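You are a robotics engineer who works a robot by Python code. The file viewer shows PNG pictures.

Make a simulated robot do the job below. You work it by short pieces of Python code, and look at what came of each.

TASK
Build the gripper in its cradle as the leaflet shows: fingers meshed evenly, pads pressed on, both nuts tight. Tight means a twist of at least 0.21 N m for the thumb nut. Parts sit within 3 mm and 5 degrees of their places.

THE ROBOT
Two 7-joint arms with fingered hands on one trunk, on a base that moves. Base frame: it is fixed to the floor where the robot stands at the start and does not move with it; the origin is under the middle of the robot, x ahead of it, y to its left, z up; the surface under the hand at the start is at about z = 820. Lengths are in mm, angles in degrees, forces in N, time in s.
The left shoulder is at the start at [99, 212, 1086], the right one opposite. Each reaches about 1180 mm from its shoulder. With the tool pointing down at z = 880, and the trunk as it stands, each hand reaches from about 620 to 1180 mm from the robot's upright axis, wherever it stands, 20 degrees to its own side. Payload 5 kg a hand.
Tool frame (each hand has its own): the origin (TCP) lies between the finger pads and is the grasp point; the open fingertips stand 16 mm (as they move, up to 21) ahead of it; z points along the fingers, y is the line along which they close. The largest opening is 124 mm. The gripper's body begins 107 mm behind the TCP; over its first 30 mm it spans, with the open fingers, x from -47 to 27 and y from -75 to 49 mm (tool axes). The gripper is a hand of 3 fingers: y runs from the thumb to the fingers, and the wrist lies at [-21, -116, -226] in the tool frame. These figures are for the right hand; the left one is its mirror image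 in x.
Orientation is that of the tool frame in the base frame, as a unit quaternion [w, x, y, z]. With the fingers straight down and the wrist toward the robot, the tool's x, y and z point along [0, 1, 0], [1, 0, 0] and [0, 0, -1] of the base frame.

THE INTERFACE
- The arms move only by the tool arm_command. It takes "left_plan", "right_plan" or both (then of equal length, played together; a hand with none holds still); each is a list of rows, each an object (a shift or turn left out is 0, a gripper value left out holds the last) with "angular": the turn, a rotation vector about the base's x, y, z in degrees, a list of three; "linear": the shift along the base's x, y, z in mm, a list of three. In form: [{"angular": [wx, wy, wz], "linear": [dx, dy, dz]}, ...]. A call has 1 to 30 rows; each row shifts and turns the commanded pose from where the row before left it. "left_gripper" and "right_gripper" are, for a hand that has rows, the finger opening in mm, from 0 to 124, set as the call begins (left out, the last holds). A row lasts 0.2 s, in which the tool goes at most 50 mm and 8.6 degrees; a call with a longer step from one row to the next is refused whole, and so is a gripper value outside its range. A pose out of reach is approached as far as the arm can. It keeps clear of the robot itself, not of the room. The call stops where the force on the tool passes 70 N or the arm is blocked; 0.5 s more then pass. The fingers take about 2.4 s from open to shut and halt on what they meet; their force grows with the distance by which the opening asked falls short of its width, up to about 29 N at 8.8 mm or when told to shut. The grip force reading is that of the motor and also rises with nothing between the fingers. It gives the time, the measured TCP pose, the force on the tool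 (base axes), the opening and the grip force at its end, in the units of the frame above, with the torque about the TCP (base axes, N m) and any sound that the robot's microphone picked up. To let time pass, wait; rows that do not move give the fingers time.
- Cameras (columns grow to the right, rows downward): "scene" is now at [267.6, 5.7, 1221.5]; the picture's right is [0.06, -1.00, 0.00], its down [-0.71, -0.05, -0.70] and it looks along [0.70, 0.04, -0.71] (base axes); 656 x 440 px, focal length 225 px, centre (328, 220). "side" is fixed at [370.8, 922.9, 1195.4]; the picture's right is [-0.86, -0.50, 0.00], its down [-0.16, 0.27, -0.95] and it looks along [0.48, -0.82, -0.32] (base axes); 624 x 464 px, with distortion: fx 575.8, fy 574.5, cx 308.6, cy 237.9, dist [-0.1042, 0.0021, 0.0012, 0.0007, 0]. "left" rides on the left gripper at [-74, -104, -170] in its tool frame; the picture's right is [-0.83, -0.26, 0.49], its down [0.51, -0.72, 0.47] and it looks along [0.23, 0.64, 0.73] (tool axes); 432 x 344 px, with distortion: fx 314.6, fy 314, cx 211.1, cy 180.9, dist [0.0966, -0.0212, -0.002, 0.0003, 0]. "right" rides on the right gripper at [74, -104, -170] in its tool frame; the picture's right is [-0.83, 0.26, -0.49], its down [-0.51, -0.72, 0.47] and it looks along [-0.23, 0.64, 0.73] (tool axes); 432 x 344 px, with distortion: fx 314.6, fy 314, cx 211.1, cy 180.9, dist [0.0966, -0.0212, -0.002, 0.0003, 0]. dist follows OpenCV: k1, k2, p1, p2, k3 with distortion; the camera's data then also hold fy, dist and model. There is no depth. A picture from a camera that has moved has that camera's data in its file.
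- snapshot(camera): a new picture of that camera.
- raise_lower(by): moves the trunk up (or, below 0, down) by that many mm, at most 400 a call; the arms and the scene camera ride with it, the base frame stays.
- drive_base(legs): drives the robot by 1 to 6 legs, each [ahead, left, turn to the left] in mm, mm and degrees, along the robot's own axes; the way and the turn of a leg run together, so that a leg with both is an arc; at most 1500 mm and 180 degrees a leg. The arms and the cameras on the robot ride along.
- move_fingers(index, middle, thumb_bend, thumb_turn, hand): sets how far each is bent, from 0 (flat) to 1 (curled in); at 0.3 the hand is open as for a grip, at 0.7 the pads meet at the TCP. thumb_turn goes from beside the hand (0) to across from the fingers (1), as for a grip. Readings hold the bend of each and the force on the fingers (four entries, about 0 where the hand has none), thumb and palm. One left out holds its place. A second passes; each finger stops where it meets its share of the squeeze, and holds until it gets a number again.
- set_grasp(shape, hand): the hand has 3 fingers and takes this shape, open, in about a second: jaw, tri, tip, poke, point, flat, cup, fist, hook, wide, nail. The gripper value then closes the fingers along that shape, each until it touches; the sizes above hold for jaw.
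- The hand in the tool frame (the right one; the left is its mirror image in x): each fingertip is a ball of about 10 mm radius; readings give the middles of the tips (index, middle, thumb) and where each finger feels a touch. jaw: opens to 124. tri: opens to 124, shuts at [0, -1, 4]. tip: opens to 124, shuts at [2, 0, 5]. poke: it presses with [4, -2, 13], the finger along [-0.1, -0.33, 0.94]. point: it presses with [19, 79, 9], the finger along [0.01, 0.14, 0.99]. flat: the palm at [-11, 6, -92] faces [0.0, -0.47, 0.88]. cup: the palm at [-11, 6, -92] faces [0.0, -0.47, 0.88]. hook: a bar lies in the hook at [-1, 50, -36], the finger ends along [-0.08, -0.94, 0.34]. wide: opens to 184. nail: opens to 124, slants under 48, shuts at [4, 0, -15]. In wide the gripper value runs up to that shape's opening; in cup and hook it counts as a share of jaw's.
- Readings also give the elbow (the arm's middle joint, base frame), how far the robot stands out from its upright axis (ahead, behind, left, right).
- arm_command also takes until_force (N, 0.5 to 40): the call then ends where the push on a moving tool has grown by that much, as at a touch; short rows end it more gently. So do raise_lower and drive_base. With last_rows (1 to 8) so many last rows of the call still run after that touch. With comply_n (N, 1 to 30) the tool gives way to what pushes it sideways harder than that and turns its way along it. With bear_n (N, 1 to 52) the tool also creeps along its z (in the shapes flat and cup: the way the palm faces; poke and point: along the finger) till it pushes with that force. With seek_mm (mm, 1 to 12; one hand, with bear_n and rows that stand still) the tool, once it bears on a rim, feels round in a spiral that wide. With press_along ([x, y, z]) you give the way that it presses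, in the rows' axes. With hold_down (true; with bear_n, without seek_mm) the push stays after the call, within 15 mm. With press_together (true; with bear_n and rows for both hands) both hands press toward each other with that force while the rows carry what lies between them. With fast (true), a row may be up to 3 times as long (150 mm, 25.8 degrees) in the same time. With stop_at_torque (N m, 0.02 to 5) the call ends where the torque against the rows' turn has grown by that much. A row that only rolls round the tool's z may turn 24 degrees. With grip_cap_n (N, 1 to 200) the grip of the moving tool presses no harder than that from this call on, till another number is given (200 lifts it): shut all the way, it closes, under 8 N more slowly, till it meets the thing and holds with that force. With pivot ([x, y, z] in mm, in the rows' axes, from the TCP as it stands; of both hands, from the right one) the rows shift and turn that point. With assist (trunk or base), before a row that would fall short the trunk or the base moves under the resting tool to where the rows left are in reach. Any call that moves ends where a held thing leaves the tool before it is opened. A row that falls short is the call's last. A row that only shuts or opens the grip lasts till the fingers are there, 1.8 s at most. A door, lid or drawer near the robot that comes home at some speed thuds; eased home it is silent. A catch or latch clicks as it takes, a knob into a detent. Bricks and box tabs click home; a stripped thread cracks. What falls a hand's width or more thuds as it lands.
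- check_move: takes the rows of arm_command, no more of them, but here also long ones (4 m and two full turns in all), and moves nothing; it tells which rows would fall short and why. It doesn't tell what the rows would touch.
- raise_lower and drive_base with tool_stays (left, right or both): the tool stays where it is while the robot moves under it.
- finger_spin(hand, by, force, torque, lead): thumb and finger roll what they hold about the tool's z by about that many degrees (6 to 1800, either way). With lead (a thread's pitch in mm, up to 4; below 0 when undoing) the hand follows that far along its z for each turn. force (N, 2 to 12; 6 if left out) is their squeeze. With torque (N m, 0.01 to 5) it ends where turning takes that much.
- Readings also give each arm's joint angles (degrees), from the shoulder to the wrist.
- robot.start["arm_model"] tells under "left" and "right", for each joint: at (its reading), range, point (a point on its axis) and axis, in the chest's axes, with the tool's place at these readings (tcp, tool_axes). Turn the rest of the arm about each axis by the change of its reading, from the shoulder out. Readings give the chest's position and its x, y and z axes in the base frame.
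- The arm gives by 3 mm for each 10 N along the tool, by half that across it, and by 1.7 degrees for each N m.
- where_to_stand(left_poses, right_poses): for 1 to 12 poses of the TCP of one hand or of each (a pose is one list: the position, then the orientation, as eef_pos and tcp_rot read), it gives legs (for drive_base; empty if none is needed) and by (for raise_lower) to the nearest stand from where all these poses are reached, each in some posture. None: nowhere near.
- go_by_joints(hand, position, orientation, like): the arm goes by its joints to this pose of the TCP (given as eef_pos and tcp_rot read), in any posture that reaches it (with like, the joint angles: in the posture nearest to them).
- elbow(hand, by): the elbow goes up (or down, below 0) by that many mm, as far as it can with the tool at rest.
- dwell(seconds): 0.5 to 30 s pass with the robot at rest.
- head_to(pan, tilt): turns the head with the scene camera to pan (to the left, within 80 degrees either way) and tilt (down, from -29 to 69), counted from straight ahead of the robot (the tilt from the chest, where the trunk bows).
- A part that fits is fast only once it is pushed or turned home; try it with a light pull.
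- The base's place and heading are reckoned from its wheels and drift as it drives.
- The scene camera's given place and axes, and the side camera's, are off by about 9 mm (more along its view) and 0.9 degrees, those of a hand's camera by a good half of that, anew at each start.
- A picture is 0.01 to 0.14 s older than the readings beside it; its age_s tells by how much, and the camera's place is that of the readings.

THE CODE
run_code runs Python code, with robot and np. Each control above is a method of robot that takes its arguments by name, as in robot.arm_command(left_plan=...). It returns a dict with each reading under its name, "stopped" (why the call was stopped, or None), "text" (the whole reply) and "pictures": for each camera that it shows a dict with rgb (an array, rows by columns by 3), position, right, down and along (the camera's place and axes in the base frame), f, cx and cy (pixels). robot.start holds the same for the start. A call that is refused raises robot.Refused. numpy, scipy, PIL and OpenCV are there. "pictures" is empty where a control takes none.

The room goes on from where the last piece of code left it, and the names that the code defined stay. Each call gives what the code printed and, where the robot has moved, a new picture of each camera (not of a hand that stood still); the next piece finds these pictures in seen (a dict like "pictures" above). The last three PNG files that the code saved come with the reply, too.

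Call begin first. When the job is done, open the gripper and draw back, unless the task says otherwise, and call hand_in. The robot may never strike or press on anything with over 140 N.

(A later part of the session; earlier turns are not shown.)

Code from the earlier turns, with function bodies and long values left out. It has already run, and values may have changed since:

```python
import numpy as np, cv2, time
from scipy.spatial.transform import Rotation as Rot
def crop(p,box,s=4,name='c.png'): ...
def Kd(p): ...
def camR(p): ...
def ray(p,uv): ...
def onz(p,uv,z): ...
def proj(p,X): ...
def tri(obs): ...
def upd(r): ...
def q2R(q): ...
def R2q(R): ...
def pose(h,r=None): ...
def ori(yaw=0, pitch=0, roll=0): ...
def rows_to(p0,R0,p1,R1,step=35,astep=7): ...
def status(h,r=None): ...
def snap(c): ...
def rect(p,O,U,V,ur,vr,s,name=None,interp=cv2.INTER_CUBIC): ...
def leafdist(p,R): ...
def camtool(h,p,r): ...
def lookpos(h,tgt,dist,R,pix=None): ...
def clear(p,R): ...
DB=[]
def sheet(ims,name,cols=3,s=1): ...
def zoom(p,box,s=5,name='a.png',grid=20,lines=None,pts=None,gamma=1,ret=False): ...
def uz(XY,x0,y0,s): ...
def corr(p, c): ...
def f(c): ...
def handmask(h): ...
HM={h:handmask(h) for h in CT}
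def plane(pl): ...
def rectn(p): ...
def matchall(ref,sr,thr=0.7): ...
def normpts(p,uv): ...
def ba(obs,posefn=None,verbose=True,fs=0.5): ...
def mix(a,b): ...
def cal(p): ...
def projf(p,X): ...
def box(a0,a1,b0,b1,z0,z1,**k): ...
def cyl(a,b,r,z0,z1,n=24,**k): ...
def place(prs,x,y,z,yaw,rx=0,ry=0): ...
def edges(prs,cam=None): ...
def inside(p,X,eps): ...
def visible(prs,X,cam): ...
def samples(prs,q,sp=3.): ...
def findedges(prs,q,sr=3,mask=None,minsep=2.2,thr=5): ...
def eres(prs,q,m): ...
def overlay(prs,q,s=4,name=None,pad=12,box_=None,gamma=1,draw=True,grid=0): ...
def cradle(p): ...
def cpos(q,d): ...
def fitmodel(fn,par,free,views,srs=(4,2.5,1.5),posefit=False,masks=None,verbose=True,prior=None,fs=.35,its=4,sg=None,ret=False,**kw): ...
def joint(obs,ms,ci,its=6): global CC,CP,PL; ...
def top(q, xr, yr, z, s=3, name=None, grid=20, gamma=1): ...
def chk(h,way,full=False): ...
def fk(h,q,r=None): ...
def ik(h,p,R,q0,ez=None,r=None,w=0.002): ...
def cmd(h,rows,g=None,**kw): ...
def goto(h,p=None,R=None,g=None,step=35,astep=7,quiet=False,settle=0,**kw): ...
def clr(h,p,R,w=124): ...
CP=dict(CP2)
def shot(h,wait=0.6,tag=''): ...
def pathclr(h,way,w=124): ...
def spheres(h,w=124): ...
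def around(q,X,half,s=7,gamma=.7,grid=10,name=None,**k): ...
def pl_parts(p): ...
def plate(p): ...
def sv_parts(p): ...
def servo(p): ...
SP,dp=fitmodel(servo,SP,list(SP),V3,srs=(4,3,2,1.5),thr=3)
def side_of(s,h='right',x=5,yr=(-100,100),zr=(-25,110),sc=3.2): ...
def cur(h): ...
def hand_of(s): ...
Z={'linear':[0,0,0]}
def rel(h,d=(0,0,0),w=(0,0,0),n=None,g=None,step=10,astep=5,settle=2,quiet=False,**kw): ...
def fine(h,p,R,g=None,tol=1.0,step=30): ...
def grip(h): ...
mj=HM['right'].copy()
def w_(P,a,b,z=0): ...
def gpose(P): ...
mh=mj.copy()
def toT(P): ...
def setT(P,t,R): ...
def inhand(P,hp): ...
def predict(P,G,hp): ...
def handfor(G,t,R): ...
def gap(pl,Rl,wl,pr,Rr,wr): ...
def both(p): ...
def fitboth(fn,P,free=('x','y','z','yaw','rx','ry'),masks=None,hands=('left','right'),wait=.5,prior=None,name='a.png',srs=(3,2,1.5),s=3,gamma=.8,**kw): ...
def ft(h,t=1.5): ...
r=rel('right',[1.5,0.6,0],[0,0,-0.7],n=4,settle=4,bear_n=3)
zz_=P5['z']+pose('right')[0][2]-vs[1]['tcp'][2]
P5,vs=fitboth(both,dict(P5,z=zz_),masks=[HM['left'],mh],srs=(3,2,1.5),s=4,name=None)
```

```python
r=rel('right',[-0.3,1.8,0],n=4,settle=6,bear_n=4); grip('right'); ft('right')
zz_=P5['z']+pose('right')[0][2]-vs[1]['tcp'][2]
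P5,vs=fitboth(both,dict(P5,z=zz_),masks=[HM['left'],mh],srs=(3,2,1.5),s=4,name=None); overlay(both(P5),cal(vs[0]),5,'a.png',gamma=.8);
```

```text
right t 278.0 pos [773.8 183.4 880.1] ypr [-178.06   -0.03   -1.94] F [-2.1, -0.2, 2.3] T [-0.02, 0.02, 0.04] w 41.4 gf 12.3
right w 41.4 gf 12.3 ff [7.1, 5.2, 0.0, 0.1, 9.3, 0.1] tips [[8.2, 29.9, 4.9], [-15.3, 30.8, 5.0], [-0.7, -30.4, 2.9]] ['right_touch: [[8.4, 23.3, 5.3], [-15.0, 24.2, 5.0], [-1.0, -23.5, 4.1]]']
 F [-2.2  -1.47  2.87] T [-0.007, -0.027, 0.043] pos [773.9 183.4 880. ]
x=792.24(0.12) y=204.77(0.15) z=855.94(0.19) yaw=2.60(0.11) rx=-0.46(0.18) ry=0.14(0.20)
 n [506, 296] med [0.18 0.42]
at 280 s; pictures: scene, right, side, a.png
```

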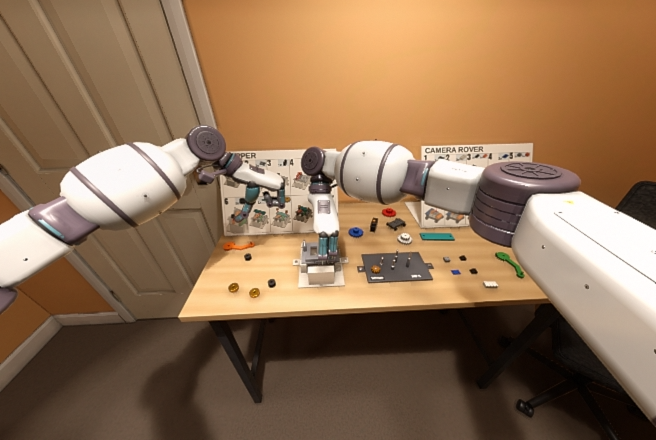

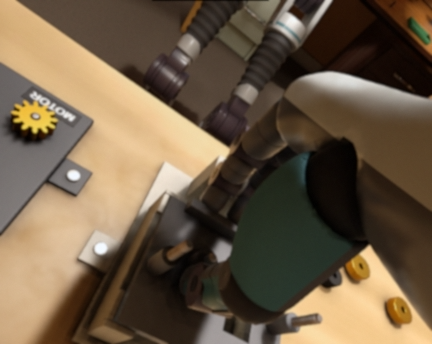

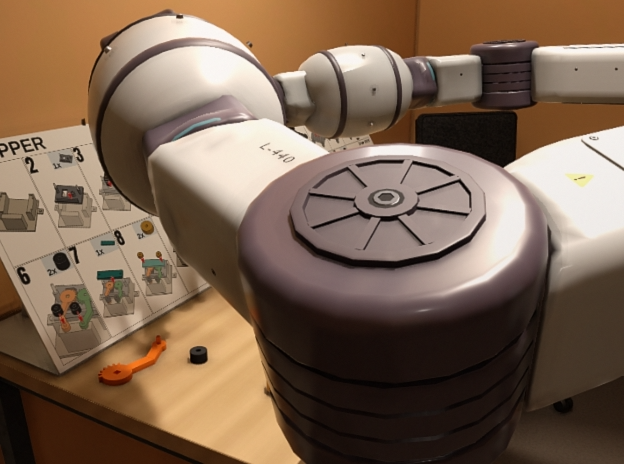

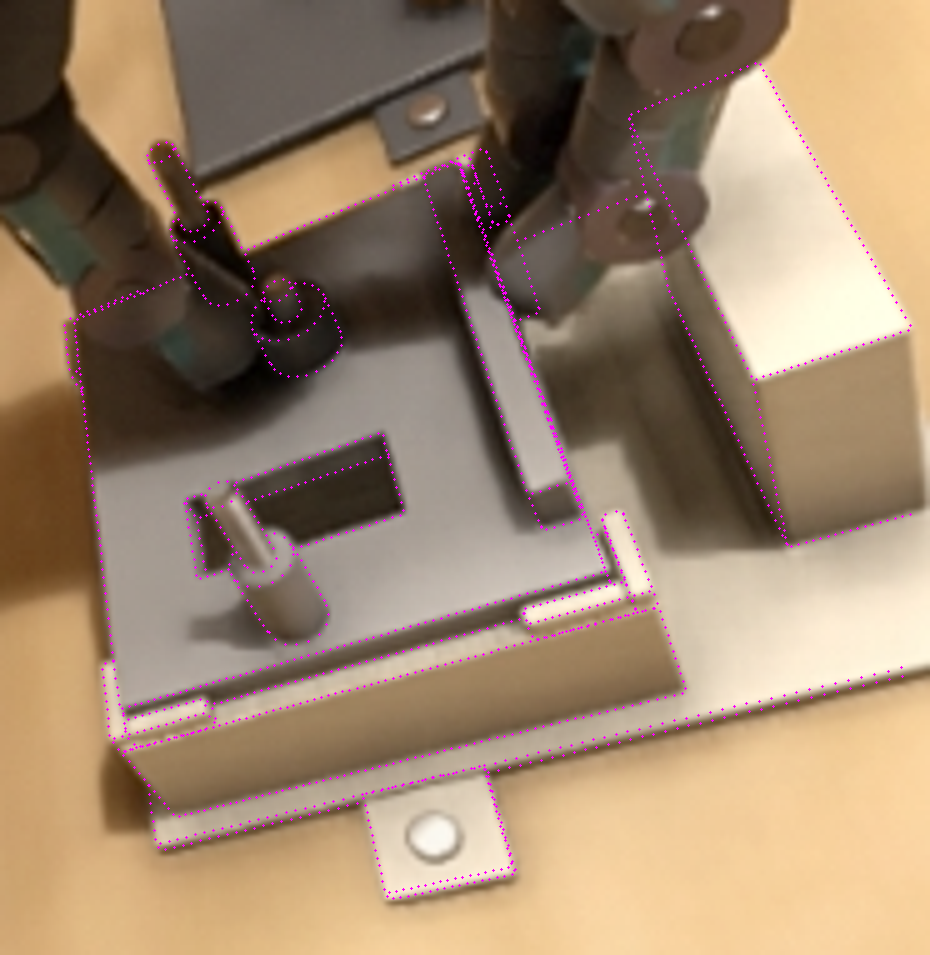

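```python
rel('right',[-0.4,0,0.6],n=1,g=50,settle=4); grip('right')
rel('right',[0,0,20],n=5,settle=0); rel('right',[0,0,50],n=4,settle=0,g=60)
goto('left',[800,400,1000],ori(-60,0))
goto('right',[790,120,980],ori(110),astep=6)
goto('right',[820,0,990],ori(40),astep=6,g=124)
n4=len(DB)
for yaw,pi,ro,d in [(-65,0,0,310),(-30,-18,0,300),(5,0,0,320)]:
    R=ori(yaw,pi,ro);p=lookpos('left',[785,205,860],d,R); print(clr('left',p,R,'curl'),gap(p,R,'curl',*pose('right'),124)); goto('left',p,R,settle=2); shot('left',0.5)
vs=DB[n4:]
P6,dp=fitmodel(both,dict(P5,z=855.5),['x','y','z','yaw','rx','ry'],vs,srs=(2.5,1.5),posefit=True); print(dp)
for v,d in zip(vs,dp): v['dp']=d
sheet([overlay(both(P6),cal(q),3) for q in vs],'a.png',3)
```

```text
right t 281.8 pos [772.9 184.2 878.9] ypr [-178.06   -0.12   -2.02] F [-0.2, 1.5, 1.8] T [0.04, -0.04, 0.01] w 50.2 gf 0.1
right w 50.2 gf 0.1 ff [0.0, 0.0, 0.0, 0.1, 1.5, 0.0] tips [[8.2, 34.6, 4.6], [-15.5, 34.8, 4.6], [0.0, -35.0, 3.0]] ['right_touch: [-, -, [5.2, -40.2, 15.9]]']
right t 283.1 pos [772.5 182.1 900.2] ypr [-178.06   -0.12   -2.02] F [0.2, -0.4, 0.2] T [0.03, -0.03, -0.02] w 51.2 gf 0.0
right t 284.4 pos [772.7 183.  948.4] ypr [-178.05    0.05   -2.03] F [0.7, -0.1, -0.4] T [0.01, 0.03, -0.03] w 58.3 gf 0.1
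left t 285.7 pos [799.4 399.5 999.4] ypr [-59.98   0.19  -0.17] F [-0.4, 0.9, -0.2] T [0.01, 0.01, 0.01] w 93.9 gf 0.1
right t 288.4 pos [788.7 120.7 980.8] ypr [109.81  -0.07   0.25] F [0.2, 0.2, 1.1] T [-0.01, 0.0, -0.03] w 58.3 gf 0.0
right t 291.3 pos [822.6  -2.2 991.7] ypr [40.2   0.31  0.14] F [0.0, 0.4, 0.1] T [0.03, 0.01, -0.01] w 117.2 gf 0.0
{'leaf': 128, 'leaf2': 452, 'wall': 264, 'zmin': 957} 175.74292580947835
left t 293.0 pos [831.8 298.9 943.6] ypr [-65.18  -0.06   0.25] F [-0.7, 0.6, -0.2] T [0.02, 0.01, -0.02] w 93.9 gf 0.1
{'leaf': 142, 'leaf2': 444, 'wall': 271, 'zmin': 960} 167.51863226279687
left t 295.8 pos [795.9 293.  957. ] ypr [-29.7 -18.1  -0. ] F [0.2, -0.6, 0.6] T [-0.03, 0.0, -0.02] w 93.9 gf 0.1
{'leaf': 237, 'leaf2': 501, 'wall': 380, 'zmin': 965} 178.35007820623414
left t 298.2 pos [704.4 279.8 957.6] ypr [ 4.62  0.06 -0.41] F [0.2, 0.1, 0.1] T [0.03, 0.01, 0.02] w 93.9 gf 0.0
x=791.94(0.09) y=205.37(0.08) z=856.71(0.15) yaw=2.61(0.07) rx=-0.15(0.12) ry=0.29(0.11)
 n [590, 530, 633] med [0.19 0.19 0.18]
[[-0.06  0.05 -0.04  0.46  0.1  -0.07]
 [ 0.02  0.03 -0.02  0.38 -0.25  0.52]
 [ 0.01  0.01 -0.06  0.67 -0.1   0.86]]
at 299 s; pictures: scene, right, left, side, a.png
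```

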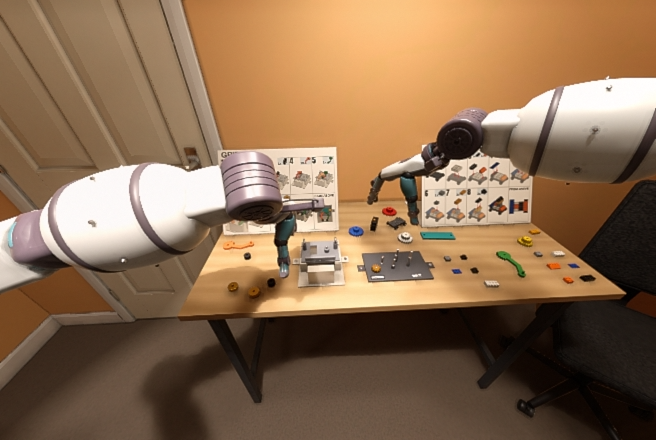

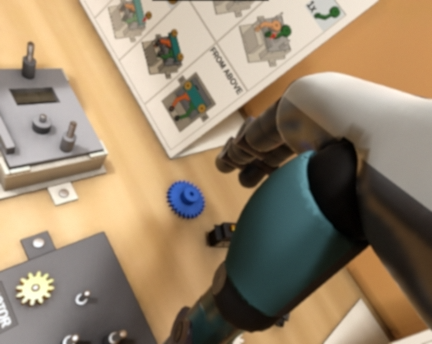

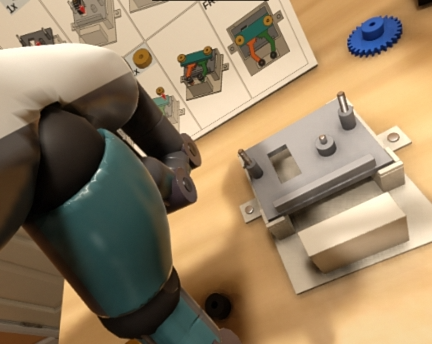

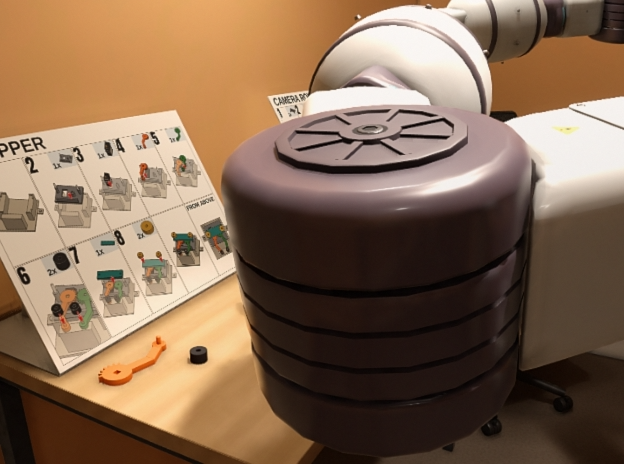

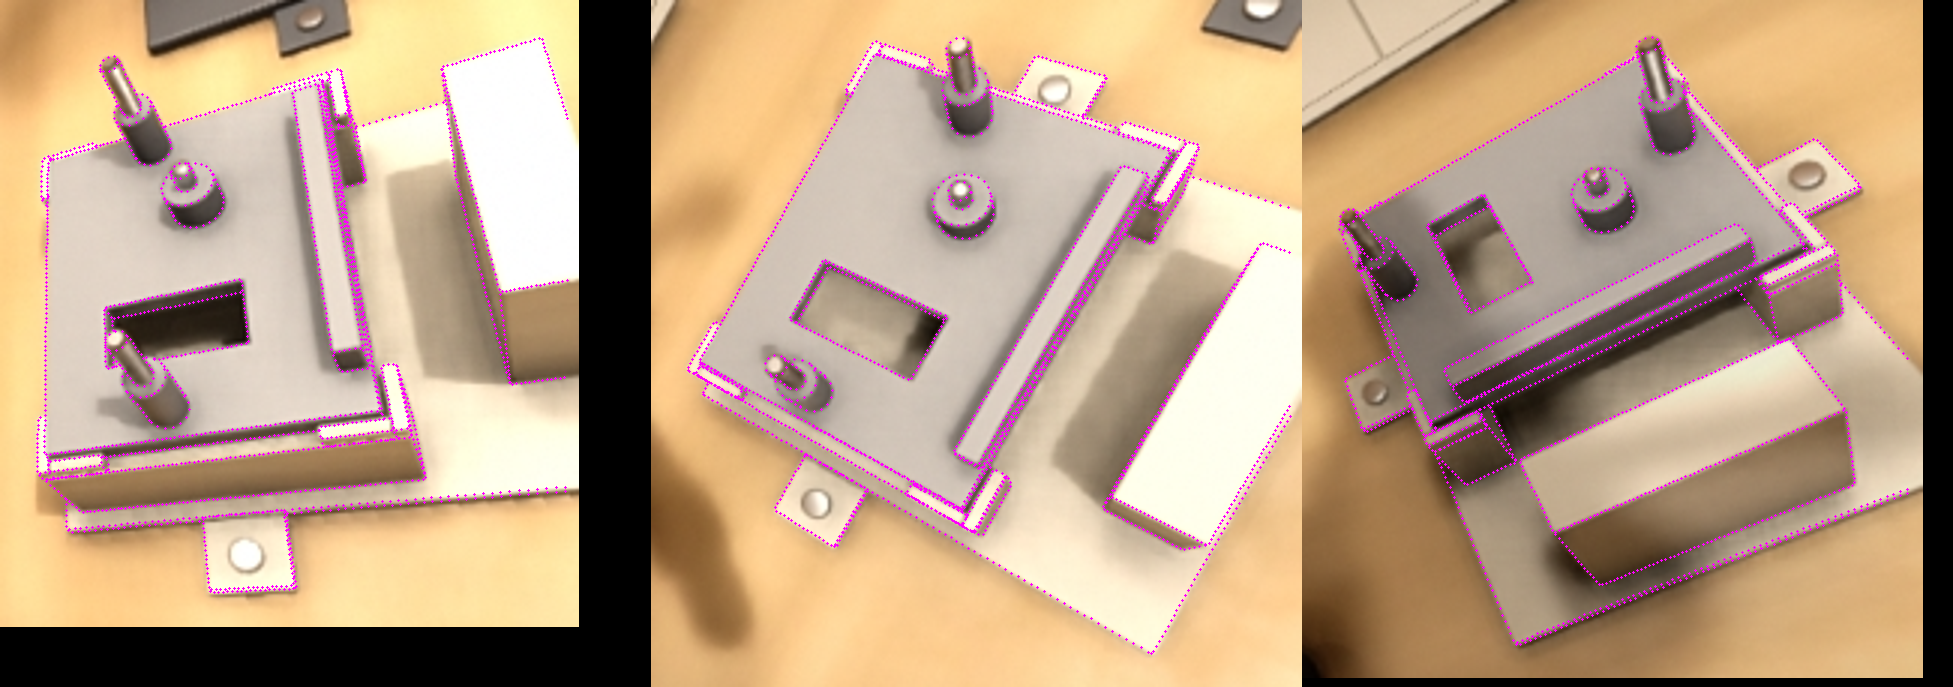

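```python
PLT=dict(P6); 
goto('left',[760,400,1000],ori(-50,0))
upd(robot.set_grasp(shape='tip',hand='right'))
goto('right',[900,-60,930],ori(10,0),g=50,settle=3)
s=shot('right',1.0)
mt=mj.copy(); cv2.fillPoly(mt,[np.array([(260,130),(200,175),(200,230),(172,270),(172,320),(200,344),(300,344)],'i4')],0)
S2,_=fitmodel(servo,SP,['x','y','yaw'],[s],srs=(3,2,1.5),masks=[mt],thr=3); overlay(servo(S2),cal(s),6,'a.png',gamma=.6)
Rg=ori(SP['yaw'],0.8); pg=np.array([S2['x'],S2['y'],866.3])-Rg.apply([0.8,0,0])*[1,1,0]
print(pg,clr('right',pg,Rg,50)); chk('right',[(pg+[0,0,50],Rg),(pg,Rg)])
fine('right',pg+[0,0,45],Rg)
s=shot('right',.5); grip('right')
overlay(servo(S2),cal(s),6,'b.png',gamma=.6,pad=40);
```

```text
left t 302.9 pos [761.3 400.3 998.9] ypr [-50.01  -0.03   0.25] F [0.6, 0.1, -0.2] T [0.01, -0.02, -0.04] w 93.9 gf 0.0
right t 305.9 pos [899.9 -59.5 930. ] ypr [ 9.82 -0.26 -0.22] F [0.3, -0.3, -0.2] T [-0.03, -0.03, -0.02] w 48.1 gf 0.0
x=957.72(0.19) y=9.25(0.13) yaw=-22.74(0.54)
 n [89] med [0.26]
[957.42   8.51 866.3 ] {'leaf': 115, 'leaf2': 124, 'wall': 134, 'zmin': 851}
right every row is in reach
right t 310.2 pos [956.6   9.7 910.2] ypr [-23.     0.92   0.35] F [0.0, 0.4, 0.1] T [0.04, 0.01, -0.02] w 48.2 gf 0.1
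right w 48.2 gf 0.1 ff [0.1, 0.0, 0.0, 0.1, 0.0, 0.0] tips [[-0.8, 34.8, 4.4], [-13.0, -3.9, -57.4], [0.1, -35.5, 3.7]] []
at 311 s; pictures: scene, right, left, side, a.png, b.png
```

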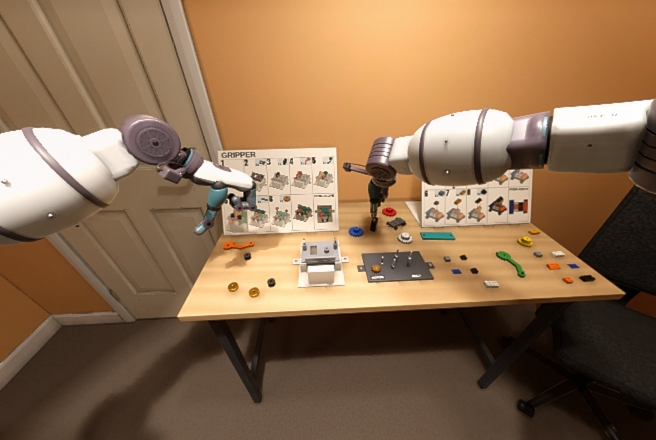

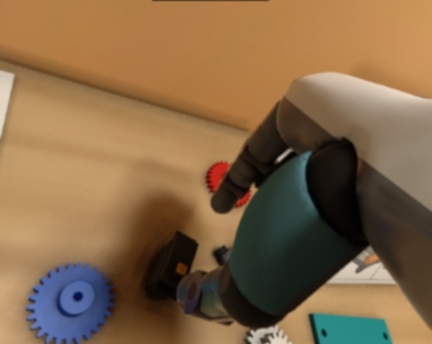

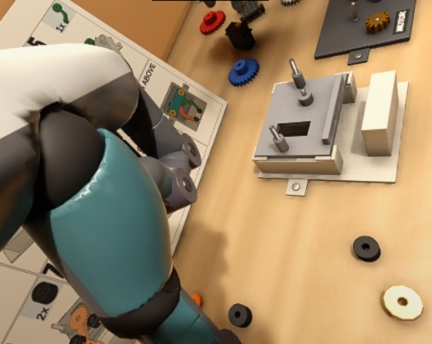

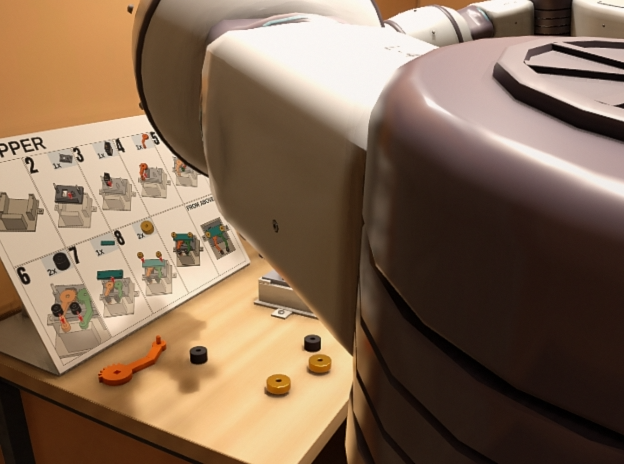

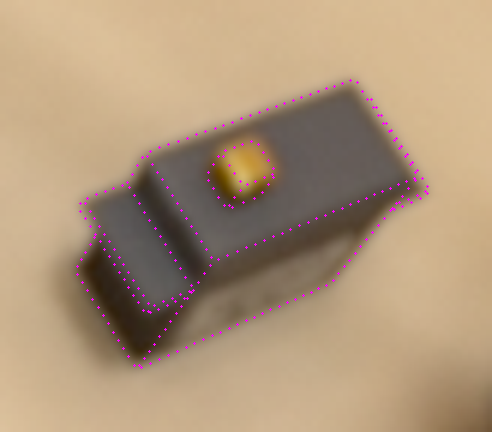

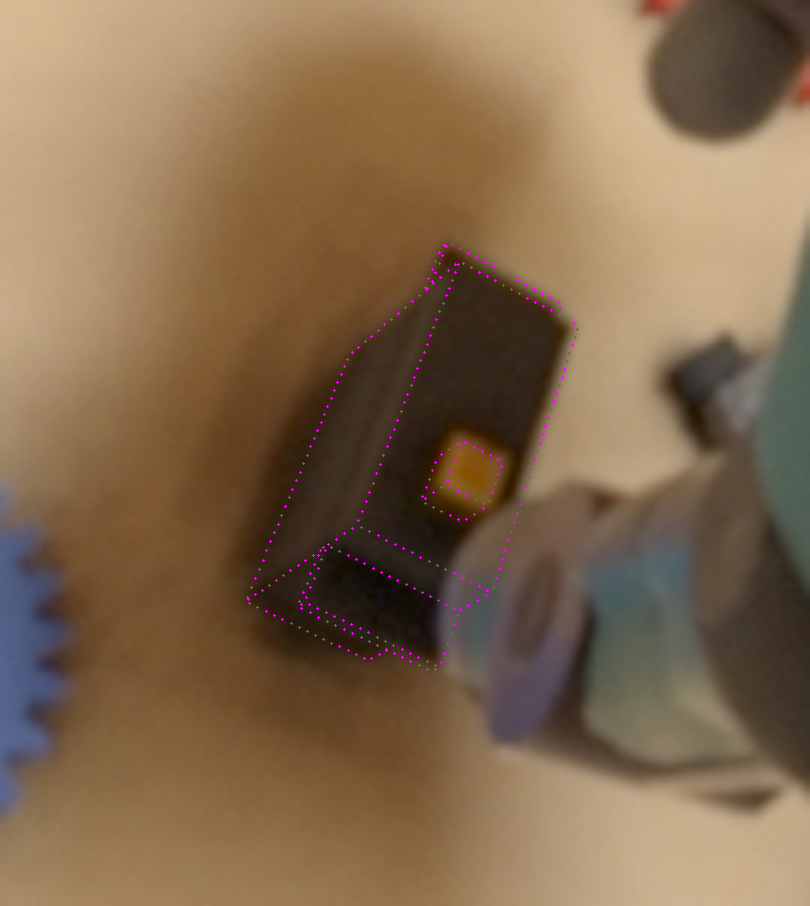

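```python
S2,_=fitmodel(servo,S2,['x','y'],[s],srs=(2,1.5),masks=[mt],thr=3); t,R=hand_of(s); print(t)
pg=np.array([S2['x'],S2['y'],866.3])
rel('right',pg+[0,0,8]-t,step=8,until_force=4,settle=0)
s=shot('right',.6); S3,_=fitmodel(servo,S2,['x','y'],[s],srs=(2,1.5),masks=[mt],thr=3); t,R=hand_of(s); print(t)
rel('right',np.array([S3['x'],S3['y'],866.3])-t,step=2,until_force=3,settle=0); grip('right')
s=shot('right',.6); print(hand_of(s)[0]); overlay(servo(S3),cal(s),5,'a.png',gamma=.6,pad=30)
cmd('right',[Z]*7,31,grip_cap_n=10); status('right'); grip('right')
```

```text
x=957.97(0.21) y=9.64(0.20)
 n [47] med [0.3]
[956.78   9.32 910.32]
right t 312.6 pos [957.1   8.  874.8] ypr [-23.16   0.82   0.42] F [-0.3, 0.1, 0.4] T [0.03, 0.02, 0.01] w 48.2 gf 0.1
x=958.17(0.21) y=9.07(0.18)
 n [36] med [0.23]
[957.34   8.24 874.84]
right t 314.5 pos [959.2  11.1 866.1] ypr [-22.85   0.83   0.41] F [0.7, 0.2, -0.6] T [0.01, -0.04, 0.0] w 48.2 gf 0.1
right w 48.2 gf 0.1 ff [0.1, 0.0, 0.1, 0.0, 0.0, 0.0] tips [[-0.8, 34.8, 4.4], [-13.0, -3.9, -57.4], [0.1, -35.5, 3.7]] []
[959.19  10.84 866.22]
right t 317.7 pos [959.   11.  866.6] ypr [-22.85   0.83   0.41] F [-0.4, -0.6, 1.5] T [-0.02, 0.0, -0.04] w 32.9 gf 8.4
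right w 32.9 gf 8.4 ff [8.3, 0.1, 0.0, 0.0, 8.2, 0.0] tips [[1.3, 27.3, 5.5], [-12.8, -3.5, -71.3], [0.0, -27.6, 2.8]] ['right_touch: [[1.3, 19.6, 7.7], -, [-0.5, -20.0, 6.7]]']
at 318 s; pictures: scene, right, side, a.png
```

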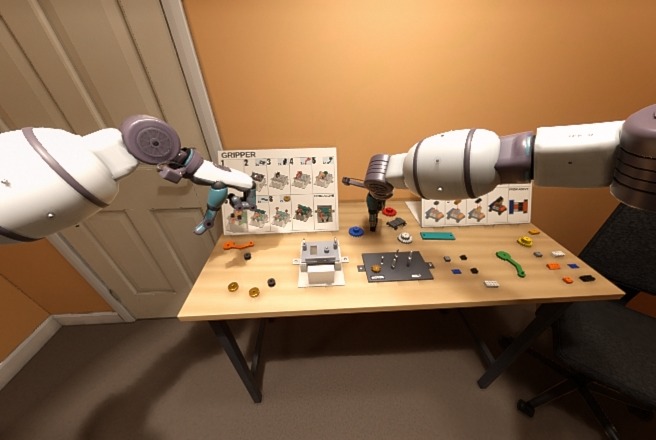

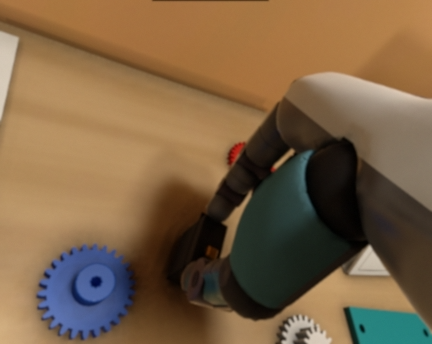

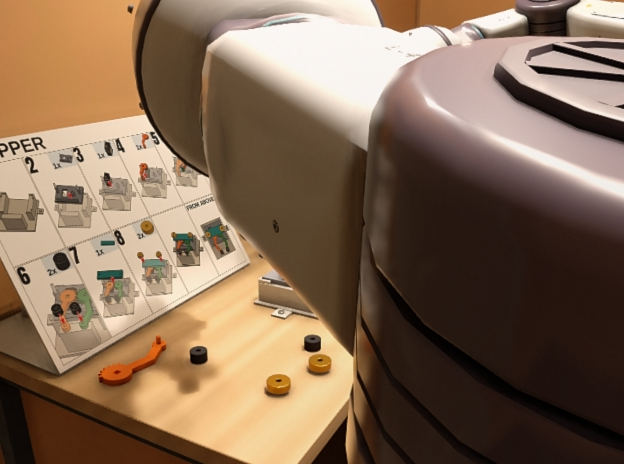

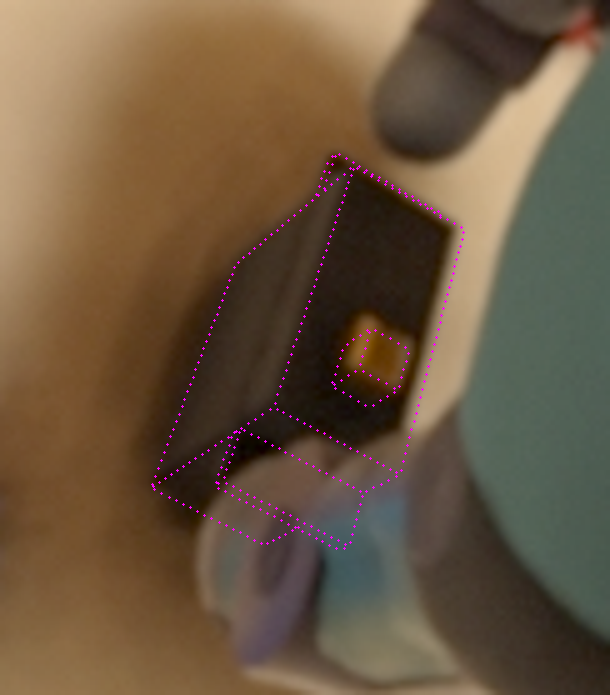

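```python
rel('right',[0,0,5],n=4,settle=3); grip('right')
r=upd(robot.dwell(seconds=2)); grip('right')
s=shot('right',0); mt2=mt.copy(); cv2.fillPoly(mt2,[np.array([(208,190),(205,215),(228,226),(222,256),(190,258),(178,280),(185,310),(260,344),(300,200)],'i4')],0)
S4,_=fitmodel(servo,dict(S3,z=826.5,rx=0,ry=0),['x','y','z','rx','ry','yaw'],[s],srs=(3,2,1.5),masks=[mt2],thr=3,prior=dict(x=2,y=2,z=1,rx=3,ry=2,yaw=2)); overlay(servo(S4),cal(s),7,'a.png',gamma=.5,pad=30);
```

```text
right t 319.2 pos [959.1   9.9 870.6] ypr [-22.85   0.83   0.41] F [-0.1, 0.1, 0.1] T [0.02, -0.05, -0.01] w 33.2 gf 8.6
right w 33.2 gf 8.6 ff [7.1, 0.0, 0.0, 0.0, 7.0, 0.0] tips [[1.4, 25.5, 5.2], [-12.8, -3.5, -71.3], [-0.5, -28.0, 4.0]] ['right_touch: [[1.2, 20.3, 7.8], -, [0.3, -19.6, 7.6]]']
right w 33.6 gf 7.8 ff [6.5, 0.1, 0.1, 0.1, 6.4, 0.0] tips [[1.4, 25.5, 5.2], [-12.8, -3.5, -71.3], [-0.5, -28.0, 4.0]] ['right_touch: [[1.6, 20.5, 7.6], -, [0.6, -19.2, 7.1]]']
x=957.76(0.47) y=9.71(0.50) z=826.34(0.96) rx=0.17(1.23) ry=0.40(1.72) yaw=-22.22(0.59)
 n [25] med [0.2]
at 321 s; pictures: scene, right, side, a.png
```

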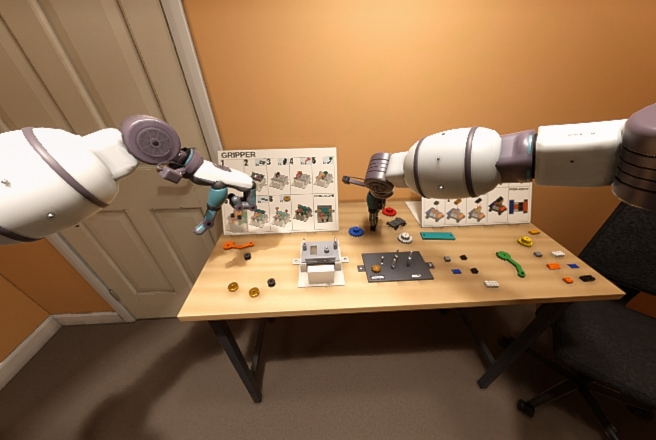

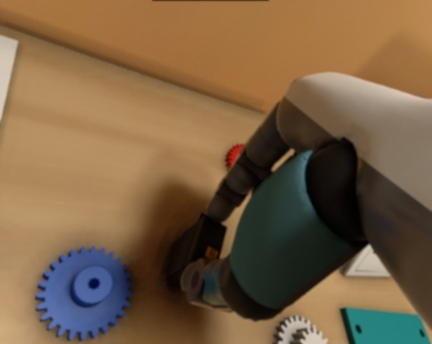

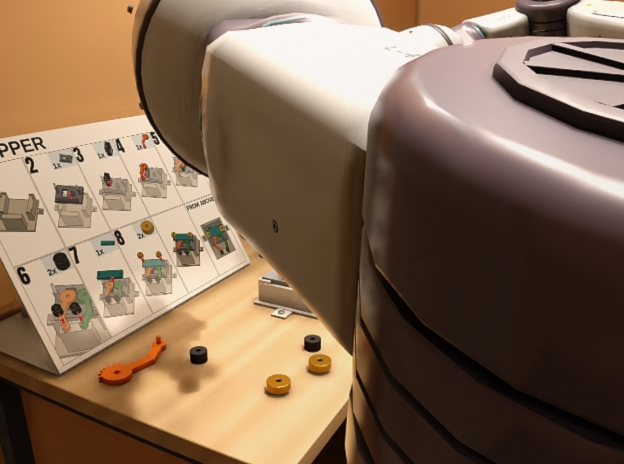

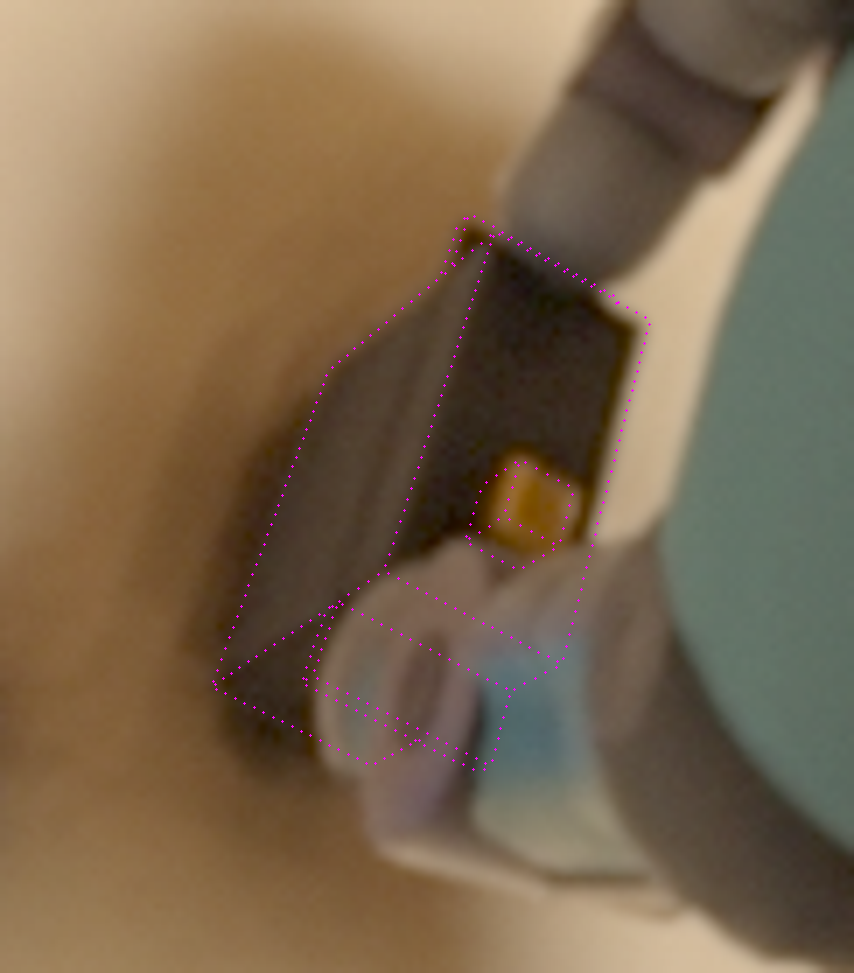

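```python
ZB=-2.0
rel('right',[0,0,-4.5],n=4,settle=2); 
cmd('right',[Z]*5,44); grip('right')
rel('right',[-0.6,-0.6,-2.2],n=2,settle=2); grip('right')
cmd('right',[Z]*7,30,grip_cap_n=12); status('right'); grip('right')
rel('right',[0,0,6],n=4,settle=3); grip('right'); ft('right')
```

```text
right t 322.9 pos [959.   11.3 867.9] ypr [-22.85   0.83   0.41] F [0.2, -0.7, 1.2] T [0.04, 0.0, -0.02] w 33.0 gf 4.7
right w 45.0 gf 0.0 ff [0.1, 0.0, 0.1, 0.1, 0.1, 0.1] tips [[1.0, 32.2, 5.3], [-12.5, -3.9, -57.0], [0.5, -33.4, 3.2]] []
right t 325.8 pos [958.6  10.1 864.2] ypr [-22.85   0.83   0.41] F [-0.3, -0.4, 0.2] T [0.0, -0.01, 0.0] w 45.0 gf 0.0
right w 45.0 gf 0.0 ff [0.0, 0.0, 0.1, 0.0, 0.0, 0.1] tips [[1.0, 32.2, 5.3], [-12.5, -3.9, -57.0], [0.5, -33.4, 3.2]] []
right t 328.0 pos [958.7  10.1 864.4] ypr [-22.85   0.83   0.41] F [0.1, -0.6, 0.4] T [0.02, 0.0, 0.01] w 34.6 gf 12.1
right w 34.6 gf 12.1 ff [11.0, 0.1, 0.0, 0.0, 10.9, 0.0] tips [[1.9, 27.1, 4.6], [-12.2, -2.2, -70.9], [0.5, -27.3, 4.7]] ['right_touch: [[0.6, 20.7, 5.3], -, [-0.2, -19.5, 3.7]]']
right t 329.5 pos [958.    9.9 870. ] ypr [-22.85   0.83   0.41] F [-0.1, -0.3, -1.0] T [0.0, 0.0, 0.0] w 34.6 gf 11.5
right w 34.6 gf 11.5 ff [10.9, 0.1, 0.0, 0.0, 11.0, 0.1] tips [[1.9, 27.1, 4.6], [-12.2, -2.2, -70.9], [0.5, -27.3, 4.7]] ['right_touch: [[1.5, 21.1, 4.9], -, [-0.7, -19.1, 2.9]]']
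 F [ 0.5   0.73 -0.67] T [-0.01, 0.013, -0.017] pos [958.  10. 870.]
at 331 s; pictures: scene, side
```

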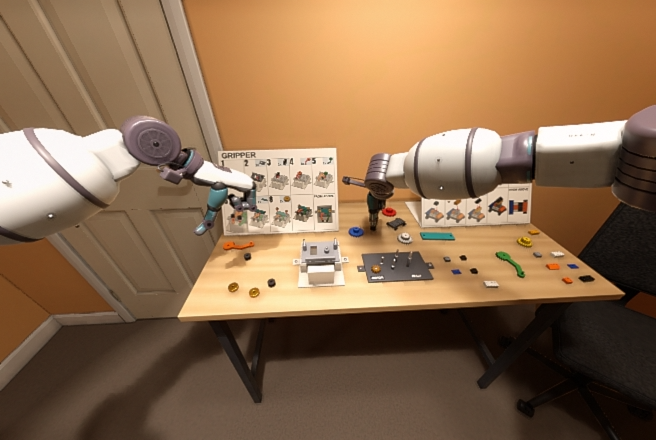

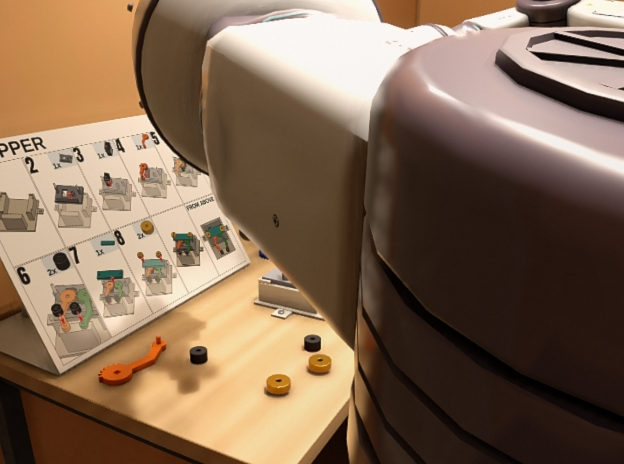

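```python
s=shot('right',0)
S4,_=fitmodel(servo,dict(S3,z=822.1+5.7,rx=0,ry=0),['x','y','z','rx','ry','yaw'],[s],srs=(3,2,1.5),masks=[mt2],thr=3,prior=dict(x=2,y=2,z=1,rx=2,ry=1,yaw=1)); G=inhand(S4,hand_of(s)); print(G[0])
Rp=Rot.from_euler('z',PLT['yaw'],degrees=True); PLT.update(rx=0,ry=0)
win=w_(PLT,PLT['wa'],PLT['wb'],PLT['t']); print(win)
ph,Rh=handfor(G,win+[0,0,8],Rp); print(ph)
R=ori(-85,8); p=lookpos('left',win+[0,0,5],320,R,(290,160)); print(p,gap(p,R,'curl',ph,Rh,40),gap(p,R,'curl',ph+[0,0,50],Rh,40),clr('left',p,R,'curl'))
chk('right',[([958,10,960],Rg),(ph*[1,1,0]+[0,0,960],Rh),(ph,Rh)])
rel('right',[0,0,90],step=12,settle=0)
goto('right',ph*[1,1,0]+[0,0,960],Rh,step=15,settle=3); grip('right')
fine('right',ph+[0,0,6],Rh,step=10); grip('right')
```

```text
x=958.07(0.47) y=9.56(0.52) z=827.81(0.96) rx=-0.42(1.06) ry=-0.03(0.96) yaw=-22.49(0.59)
 n [19] med [0.18]
[-0.53 -0.5  42.29]
[795.53 225.55 863.92]
[795.43 225.49 914.22]
[863.23 331.62 940.63] 37.934810152354544 36.20671828273997 {'leaf': 104, 'leaf2': 476, 'wall': 199, 'zmin': 935}
right every row is in reach
right t 333.0 pos [958.4   9.9 961.8] ypr [-22.85   0.83   0.41] F [-0.7, 0.2, -0.4] T [-0.01, 0.03, 0.03] w 34.6 gf 12.4
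right t 337.5 pos [792.6 224.8 958.3] ypr [1.62 0.74 0.88] F [-0.8, 1.0, -0.4] T [0.02, 0.03, 0.01] w 34.1 gf 11.6
right w 34.1 gf 11.6 ff [10.9, 0.0, 0.0, 0.0, 11.0, 0.0] tips [[0.6, 26.8, 5.0], [-12.2, -2.2, -70.9], [0.2, -28.0, 3.8]] ['right_touch: [[1.2, 20.7, 4.7], -, [0.3, -19.6, 4.4]]']
right t 340.4 pos [795.7 226.3 920.4] ypr [2.26 0.74 0.71] F [-0.9, -0.8, -0.3] T [0.01, -0.03, 0.01] w 34.2 gf 12.2
right w 34.2 gf 12.2 ff [10.7, 0.0, 0.0, 0.1, 10.8, 0.1] tips [[0.6, 26.8, 5.0], [-12.2, -2.2, -70.9], [0.2, -28.0, 3.8]] ['right_touch: [[1.0, 21.2, 4.8], -, [0.3, -19.0, 3.2]]']
at 340 s; pictures: scene, right, side
```

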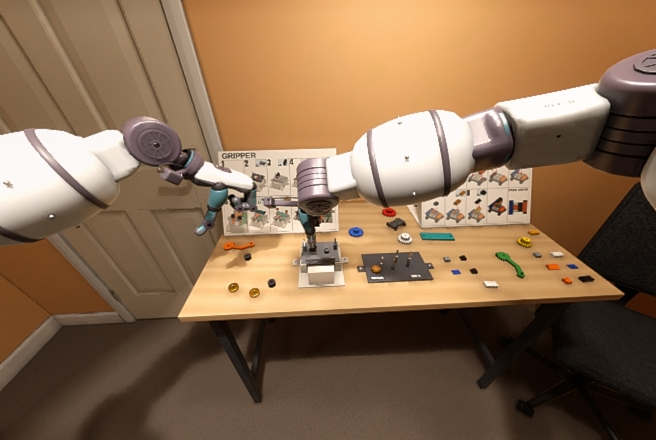

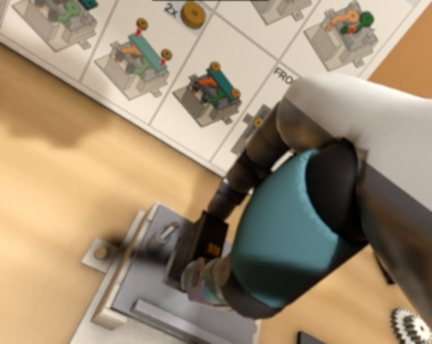

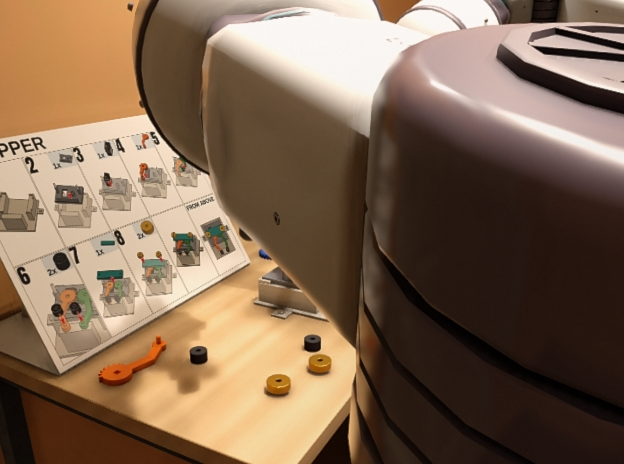

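```python
def pathgap(h,p1,R1,w,wo):
    o='right' if h=='left' else 'left'; p0,R0=pose(h); g=[]
    for s_ in np.linspace(0,1,12):
        p=p0+(np.array(p1)-p0)*s_; R=Rot.from_rotvec((R1*R0.inv()).as_rotvec()*s_)*R0
        g.append(gap(p,R,w,*pose(o),wo) if h=='left' else gap(*pose(o),wo,p,R,w))
    return min(g)
R=ori(-90,10); p=lookpos('left',win+[0,0,8],335,R,(290,160)); print(p,pathgap('left',p,R,'curl',40),clr('left',p,R,'curl'))
goto('left',p,R,settle=2,step=25)
def sc_servo(p): return cradle(CP)+plate(PLT)+servo(p)
sr=shot('right',.5); Sx=predict(S4,G,hand_of(sr))
Sx,vs=fitboth(sc_servo,Sx,masks=[HM['left'],mt2],prior=dict(rx=3,ry=3,z=2,x=3,y=3,yaw=3),name=None,thr=3)
sheet([overlay(servo(Sx)+plate(PLT),cal(q),5,gamma=.6) for q in vs],'a.png',2); print(win,PLT['yaw'],[v['dp'] for v in vs])
```

```text
[872.37 338.76 950.3 ] 47.82841879756727 {'leaf': 100, 'leaf2': 482, 'wall': 177, 'zmin': 941}
left t 342.5 pos [871.9 338.9 948.5] ypr [-89.64   9.76  -0.15] F [0.8, 0.3, 0.6] T [0.0, 0.03, 0.03] w 93.9 gf 0.0
x=795.19(0.26) y=225.96(0.19) z=876.68(0.37) yaw=2.95(0.55) rx=-0.50(0.63) ry=-0.39(0.52)
 n [607, 274] med [0.3  0.22]
[795.53 225.55 863.92] 2.6074012869714185 [array([-0.06,  0.01,  0.04,  0.43, -0.16,  0.64]), array([-0.06, -0.04, -0.  , -0.46,  0.68, -0.1 ])]
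at 344 s; pictures: scene, left, side, a.png
```

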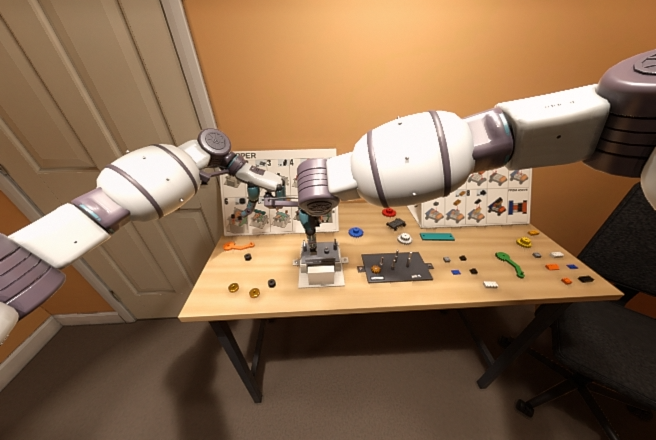

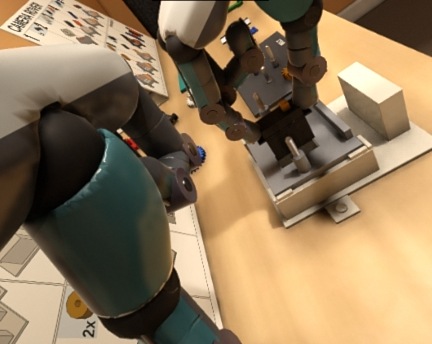

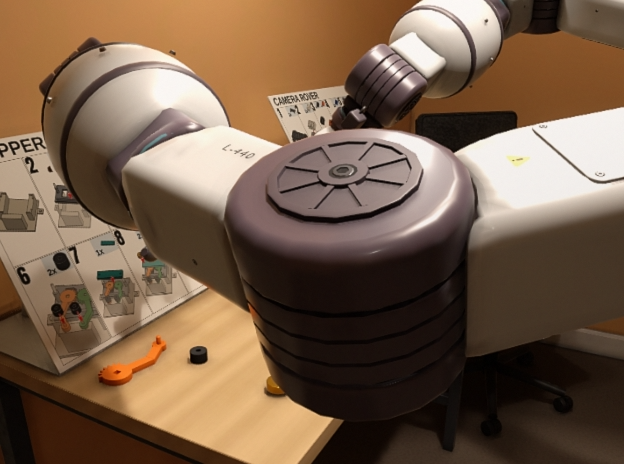

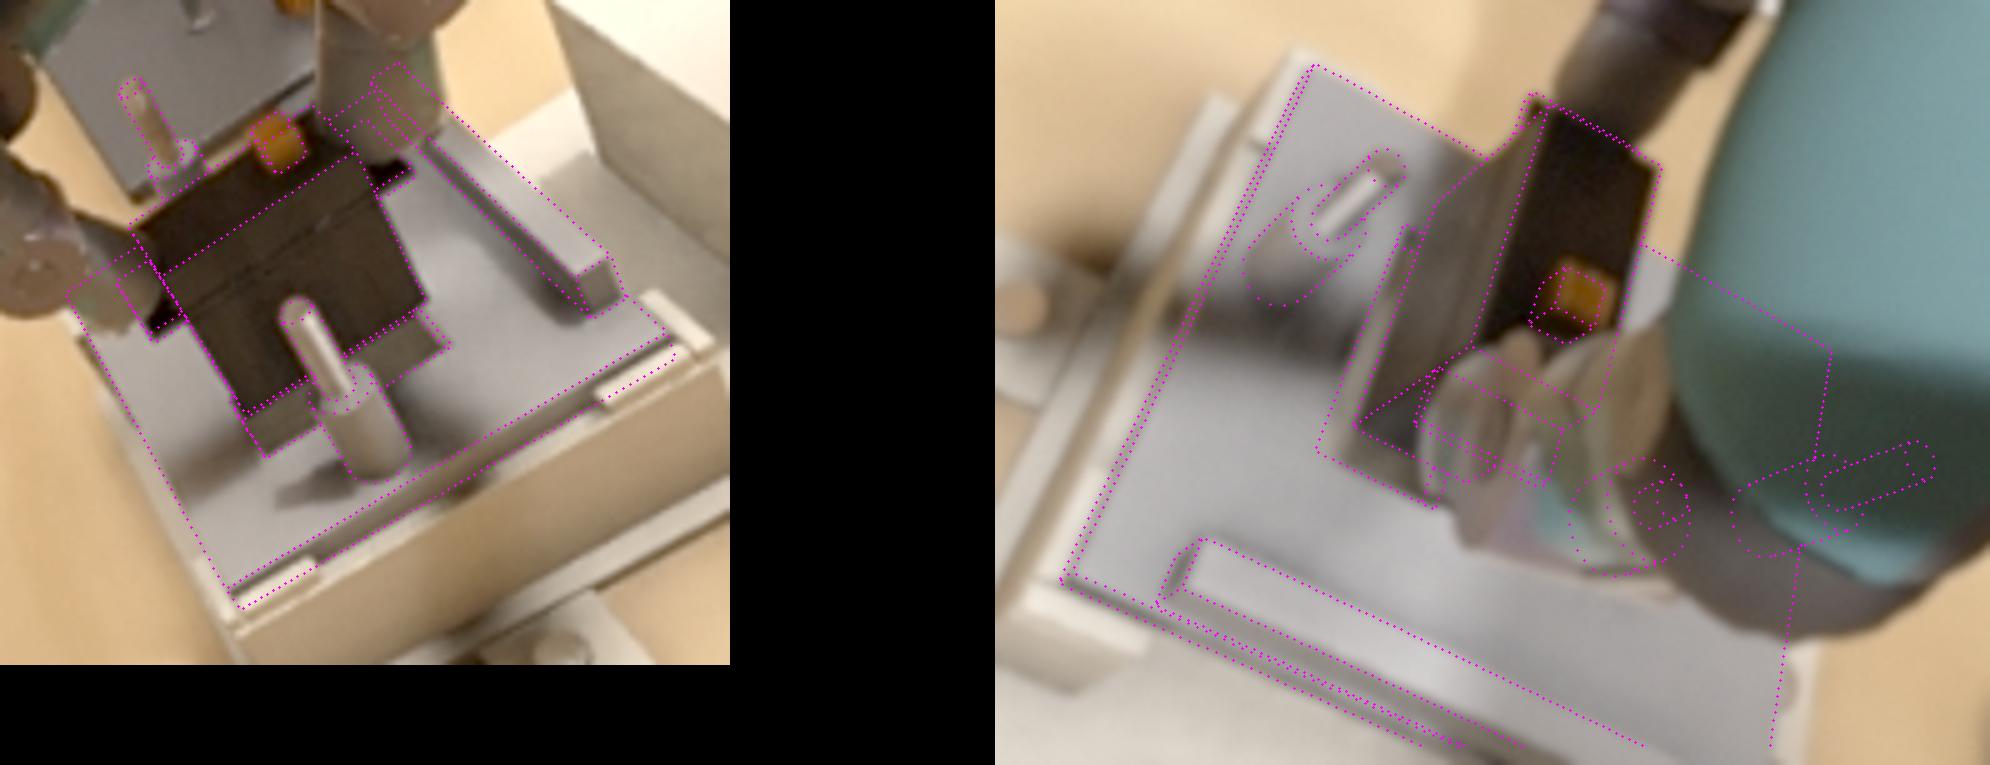

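```python
def sc_servo(p): return plate(PLT)+servo(p)
rel('right',[0.3,-0.4,-10],[0,0,-0.3],n=5)
Sx,vs=fitboth(sc_servo,dict(Sx,z=Sx['z']-10),masks=[HM['left'],mt2],prior=dict(rx=2,ry=2,z=2,x=3,y=3,yaw=2),name=None,thr=3)
d=(win-[Sx['x'],Sx['y'],0])*[1,1,0]; print(d)
if np.abs(d).max()>.25: rel('right',d,n=1)
z0=pose('right')[0][2]
r=rel('right',[0,0,-12],n=16,settle=0,until_force=2.5); grip('right')
Sx,vs=fitboth(sc_servo,dict(Sx,z=Sx['z']+pose('right')[0][2]-z0),masks=[HM['left'],mt2],prior=dict(rx=2,ry=2,z=2,x=3,y=3,yaw=2),s=4,gamma=.6,thr=3)
```

```text
right t 345.0 pos [797.4 227.  908.9] ypr [1.78 0.82 0.8 ] F [-0.3, 0.1, -0.4] T [-0.01, 0.02, 0.0] w 34.2 gf 11.6
x=795.72(0.33) y=227.17(0.46) z=866.61(0.53) yaw=2.99(0.72) rx=0.09(0.78) ry=-0.31(0.61)
 n [313, 112] med [0.26 0.62]
[-0.19 -1.62  0.  ]
right t 346.3 pos [794.9 225.2 908.8] ypr [1.78 0.82 0.8 ] F [-0.4, -0.1, -0.4] T [0.01, 0.01, 0.04] w 34.2 gf 12.2
right t 349.8 pos [795.9 225.8 897.2] ypr [1.78 0.82 0.8 ] F [-0.2, -0.2, -1.1] T [-0.03, 0.04, -0.02] w 34.1 gf 12.2
right w 34.1 gf 12.2 ff [10.9, 0.0, 0.0, 0.0, 11.6, 0.0] tips [[0.6, 26.8, 5.0], [-12.2, -2.2, -70.9], [-0.3, -27.9, 4.9]] ['right_touch: [[0.9, 19.6, 4.9], -, [0.9, -20.5, 4.2]]']
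x=795.43(0.54) y=228.32(0.73) z=854.27(0.52) yaw=3.48(1.01) rx=1.01(1.03) ry=-0.40(0.91)
 n [304, 82] med [0.28 0.56]
at 350 s; pictures: scene, right, side, a.png
```

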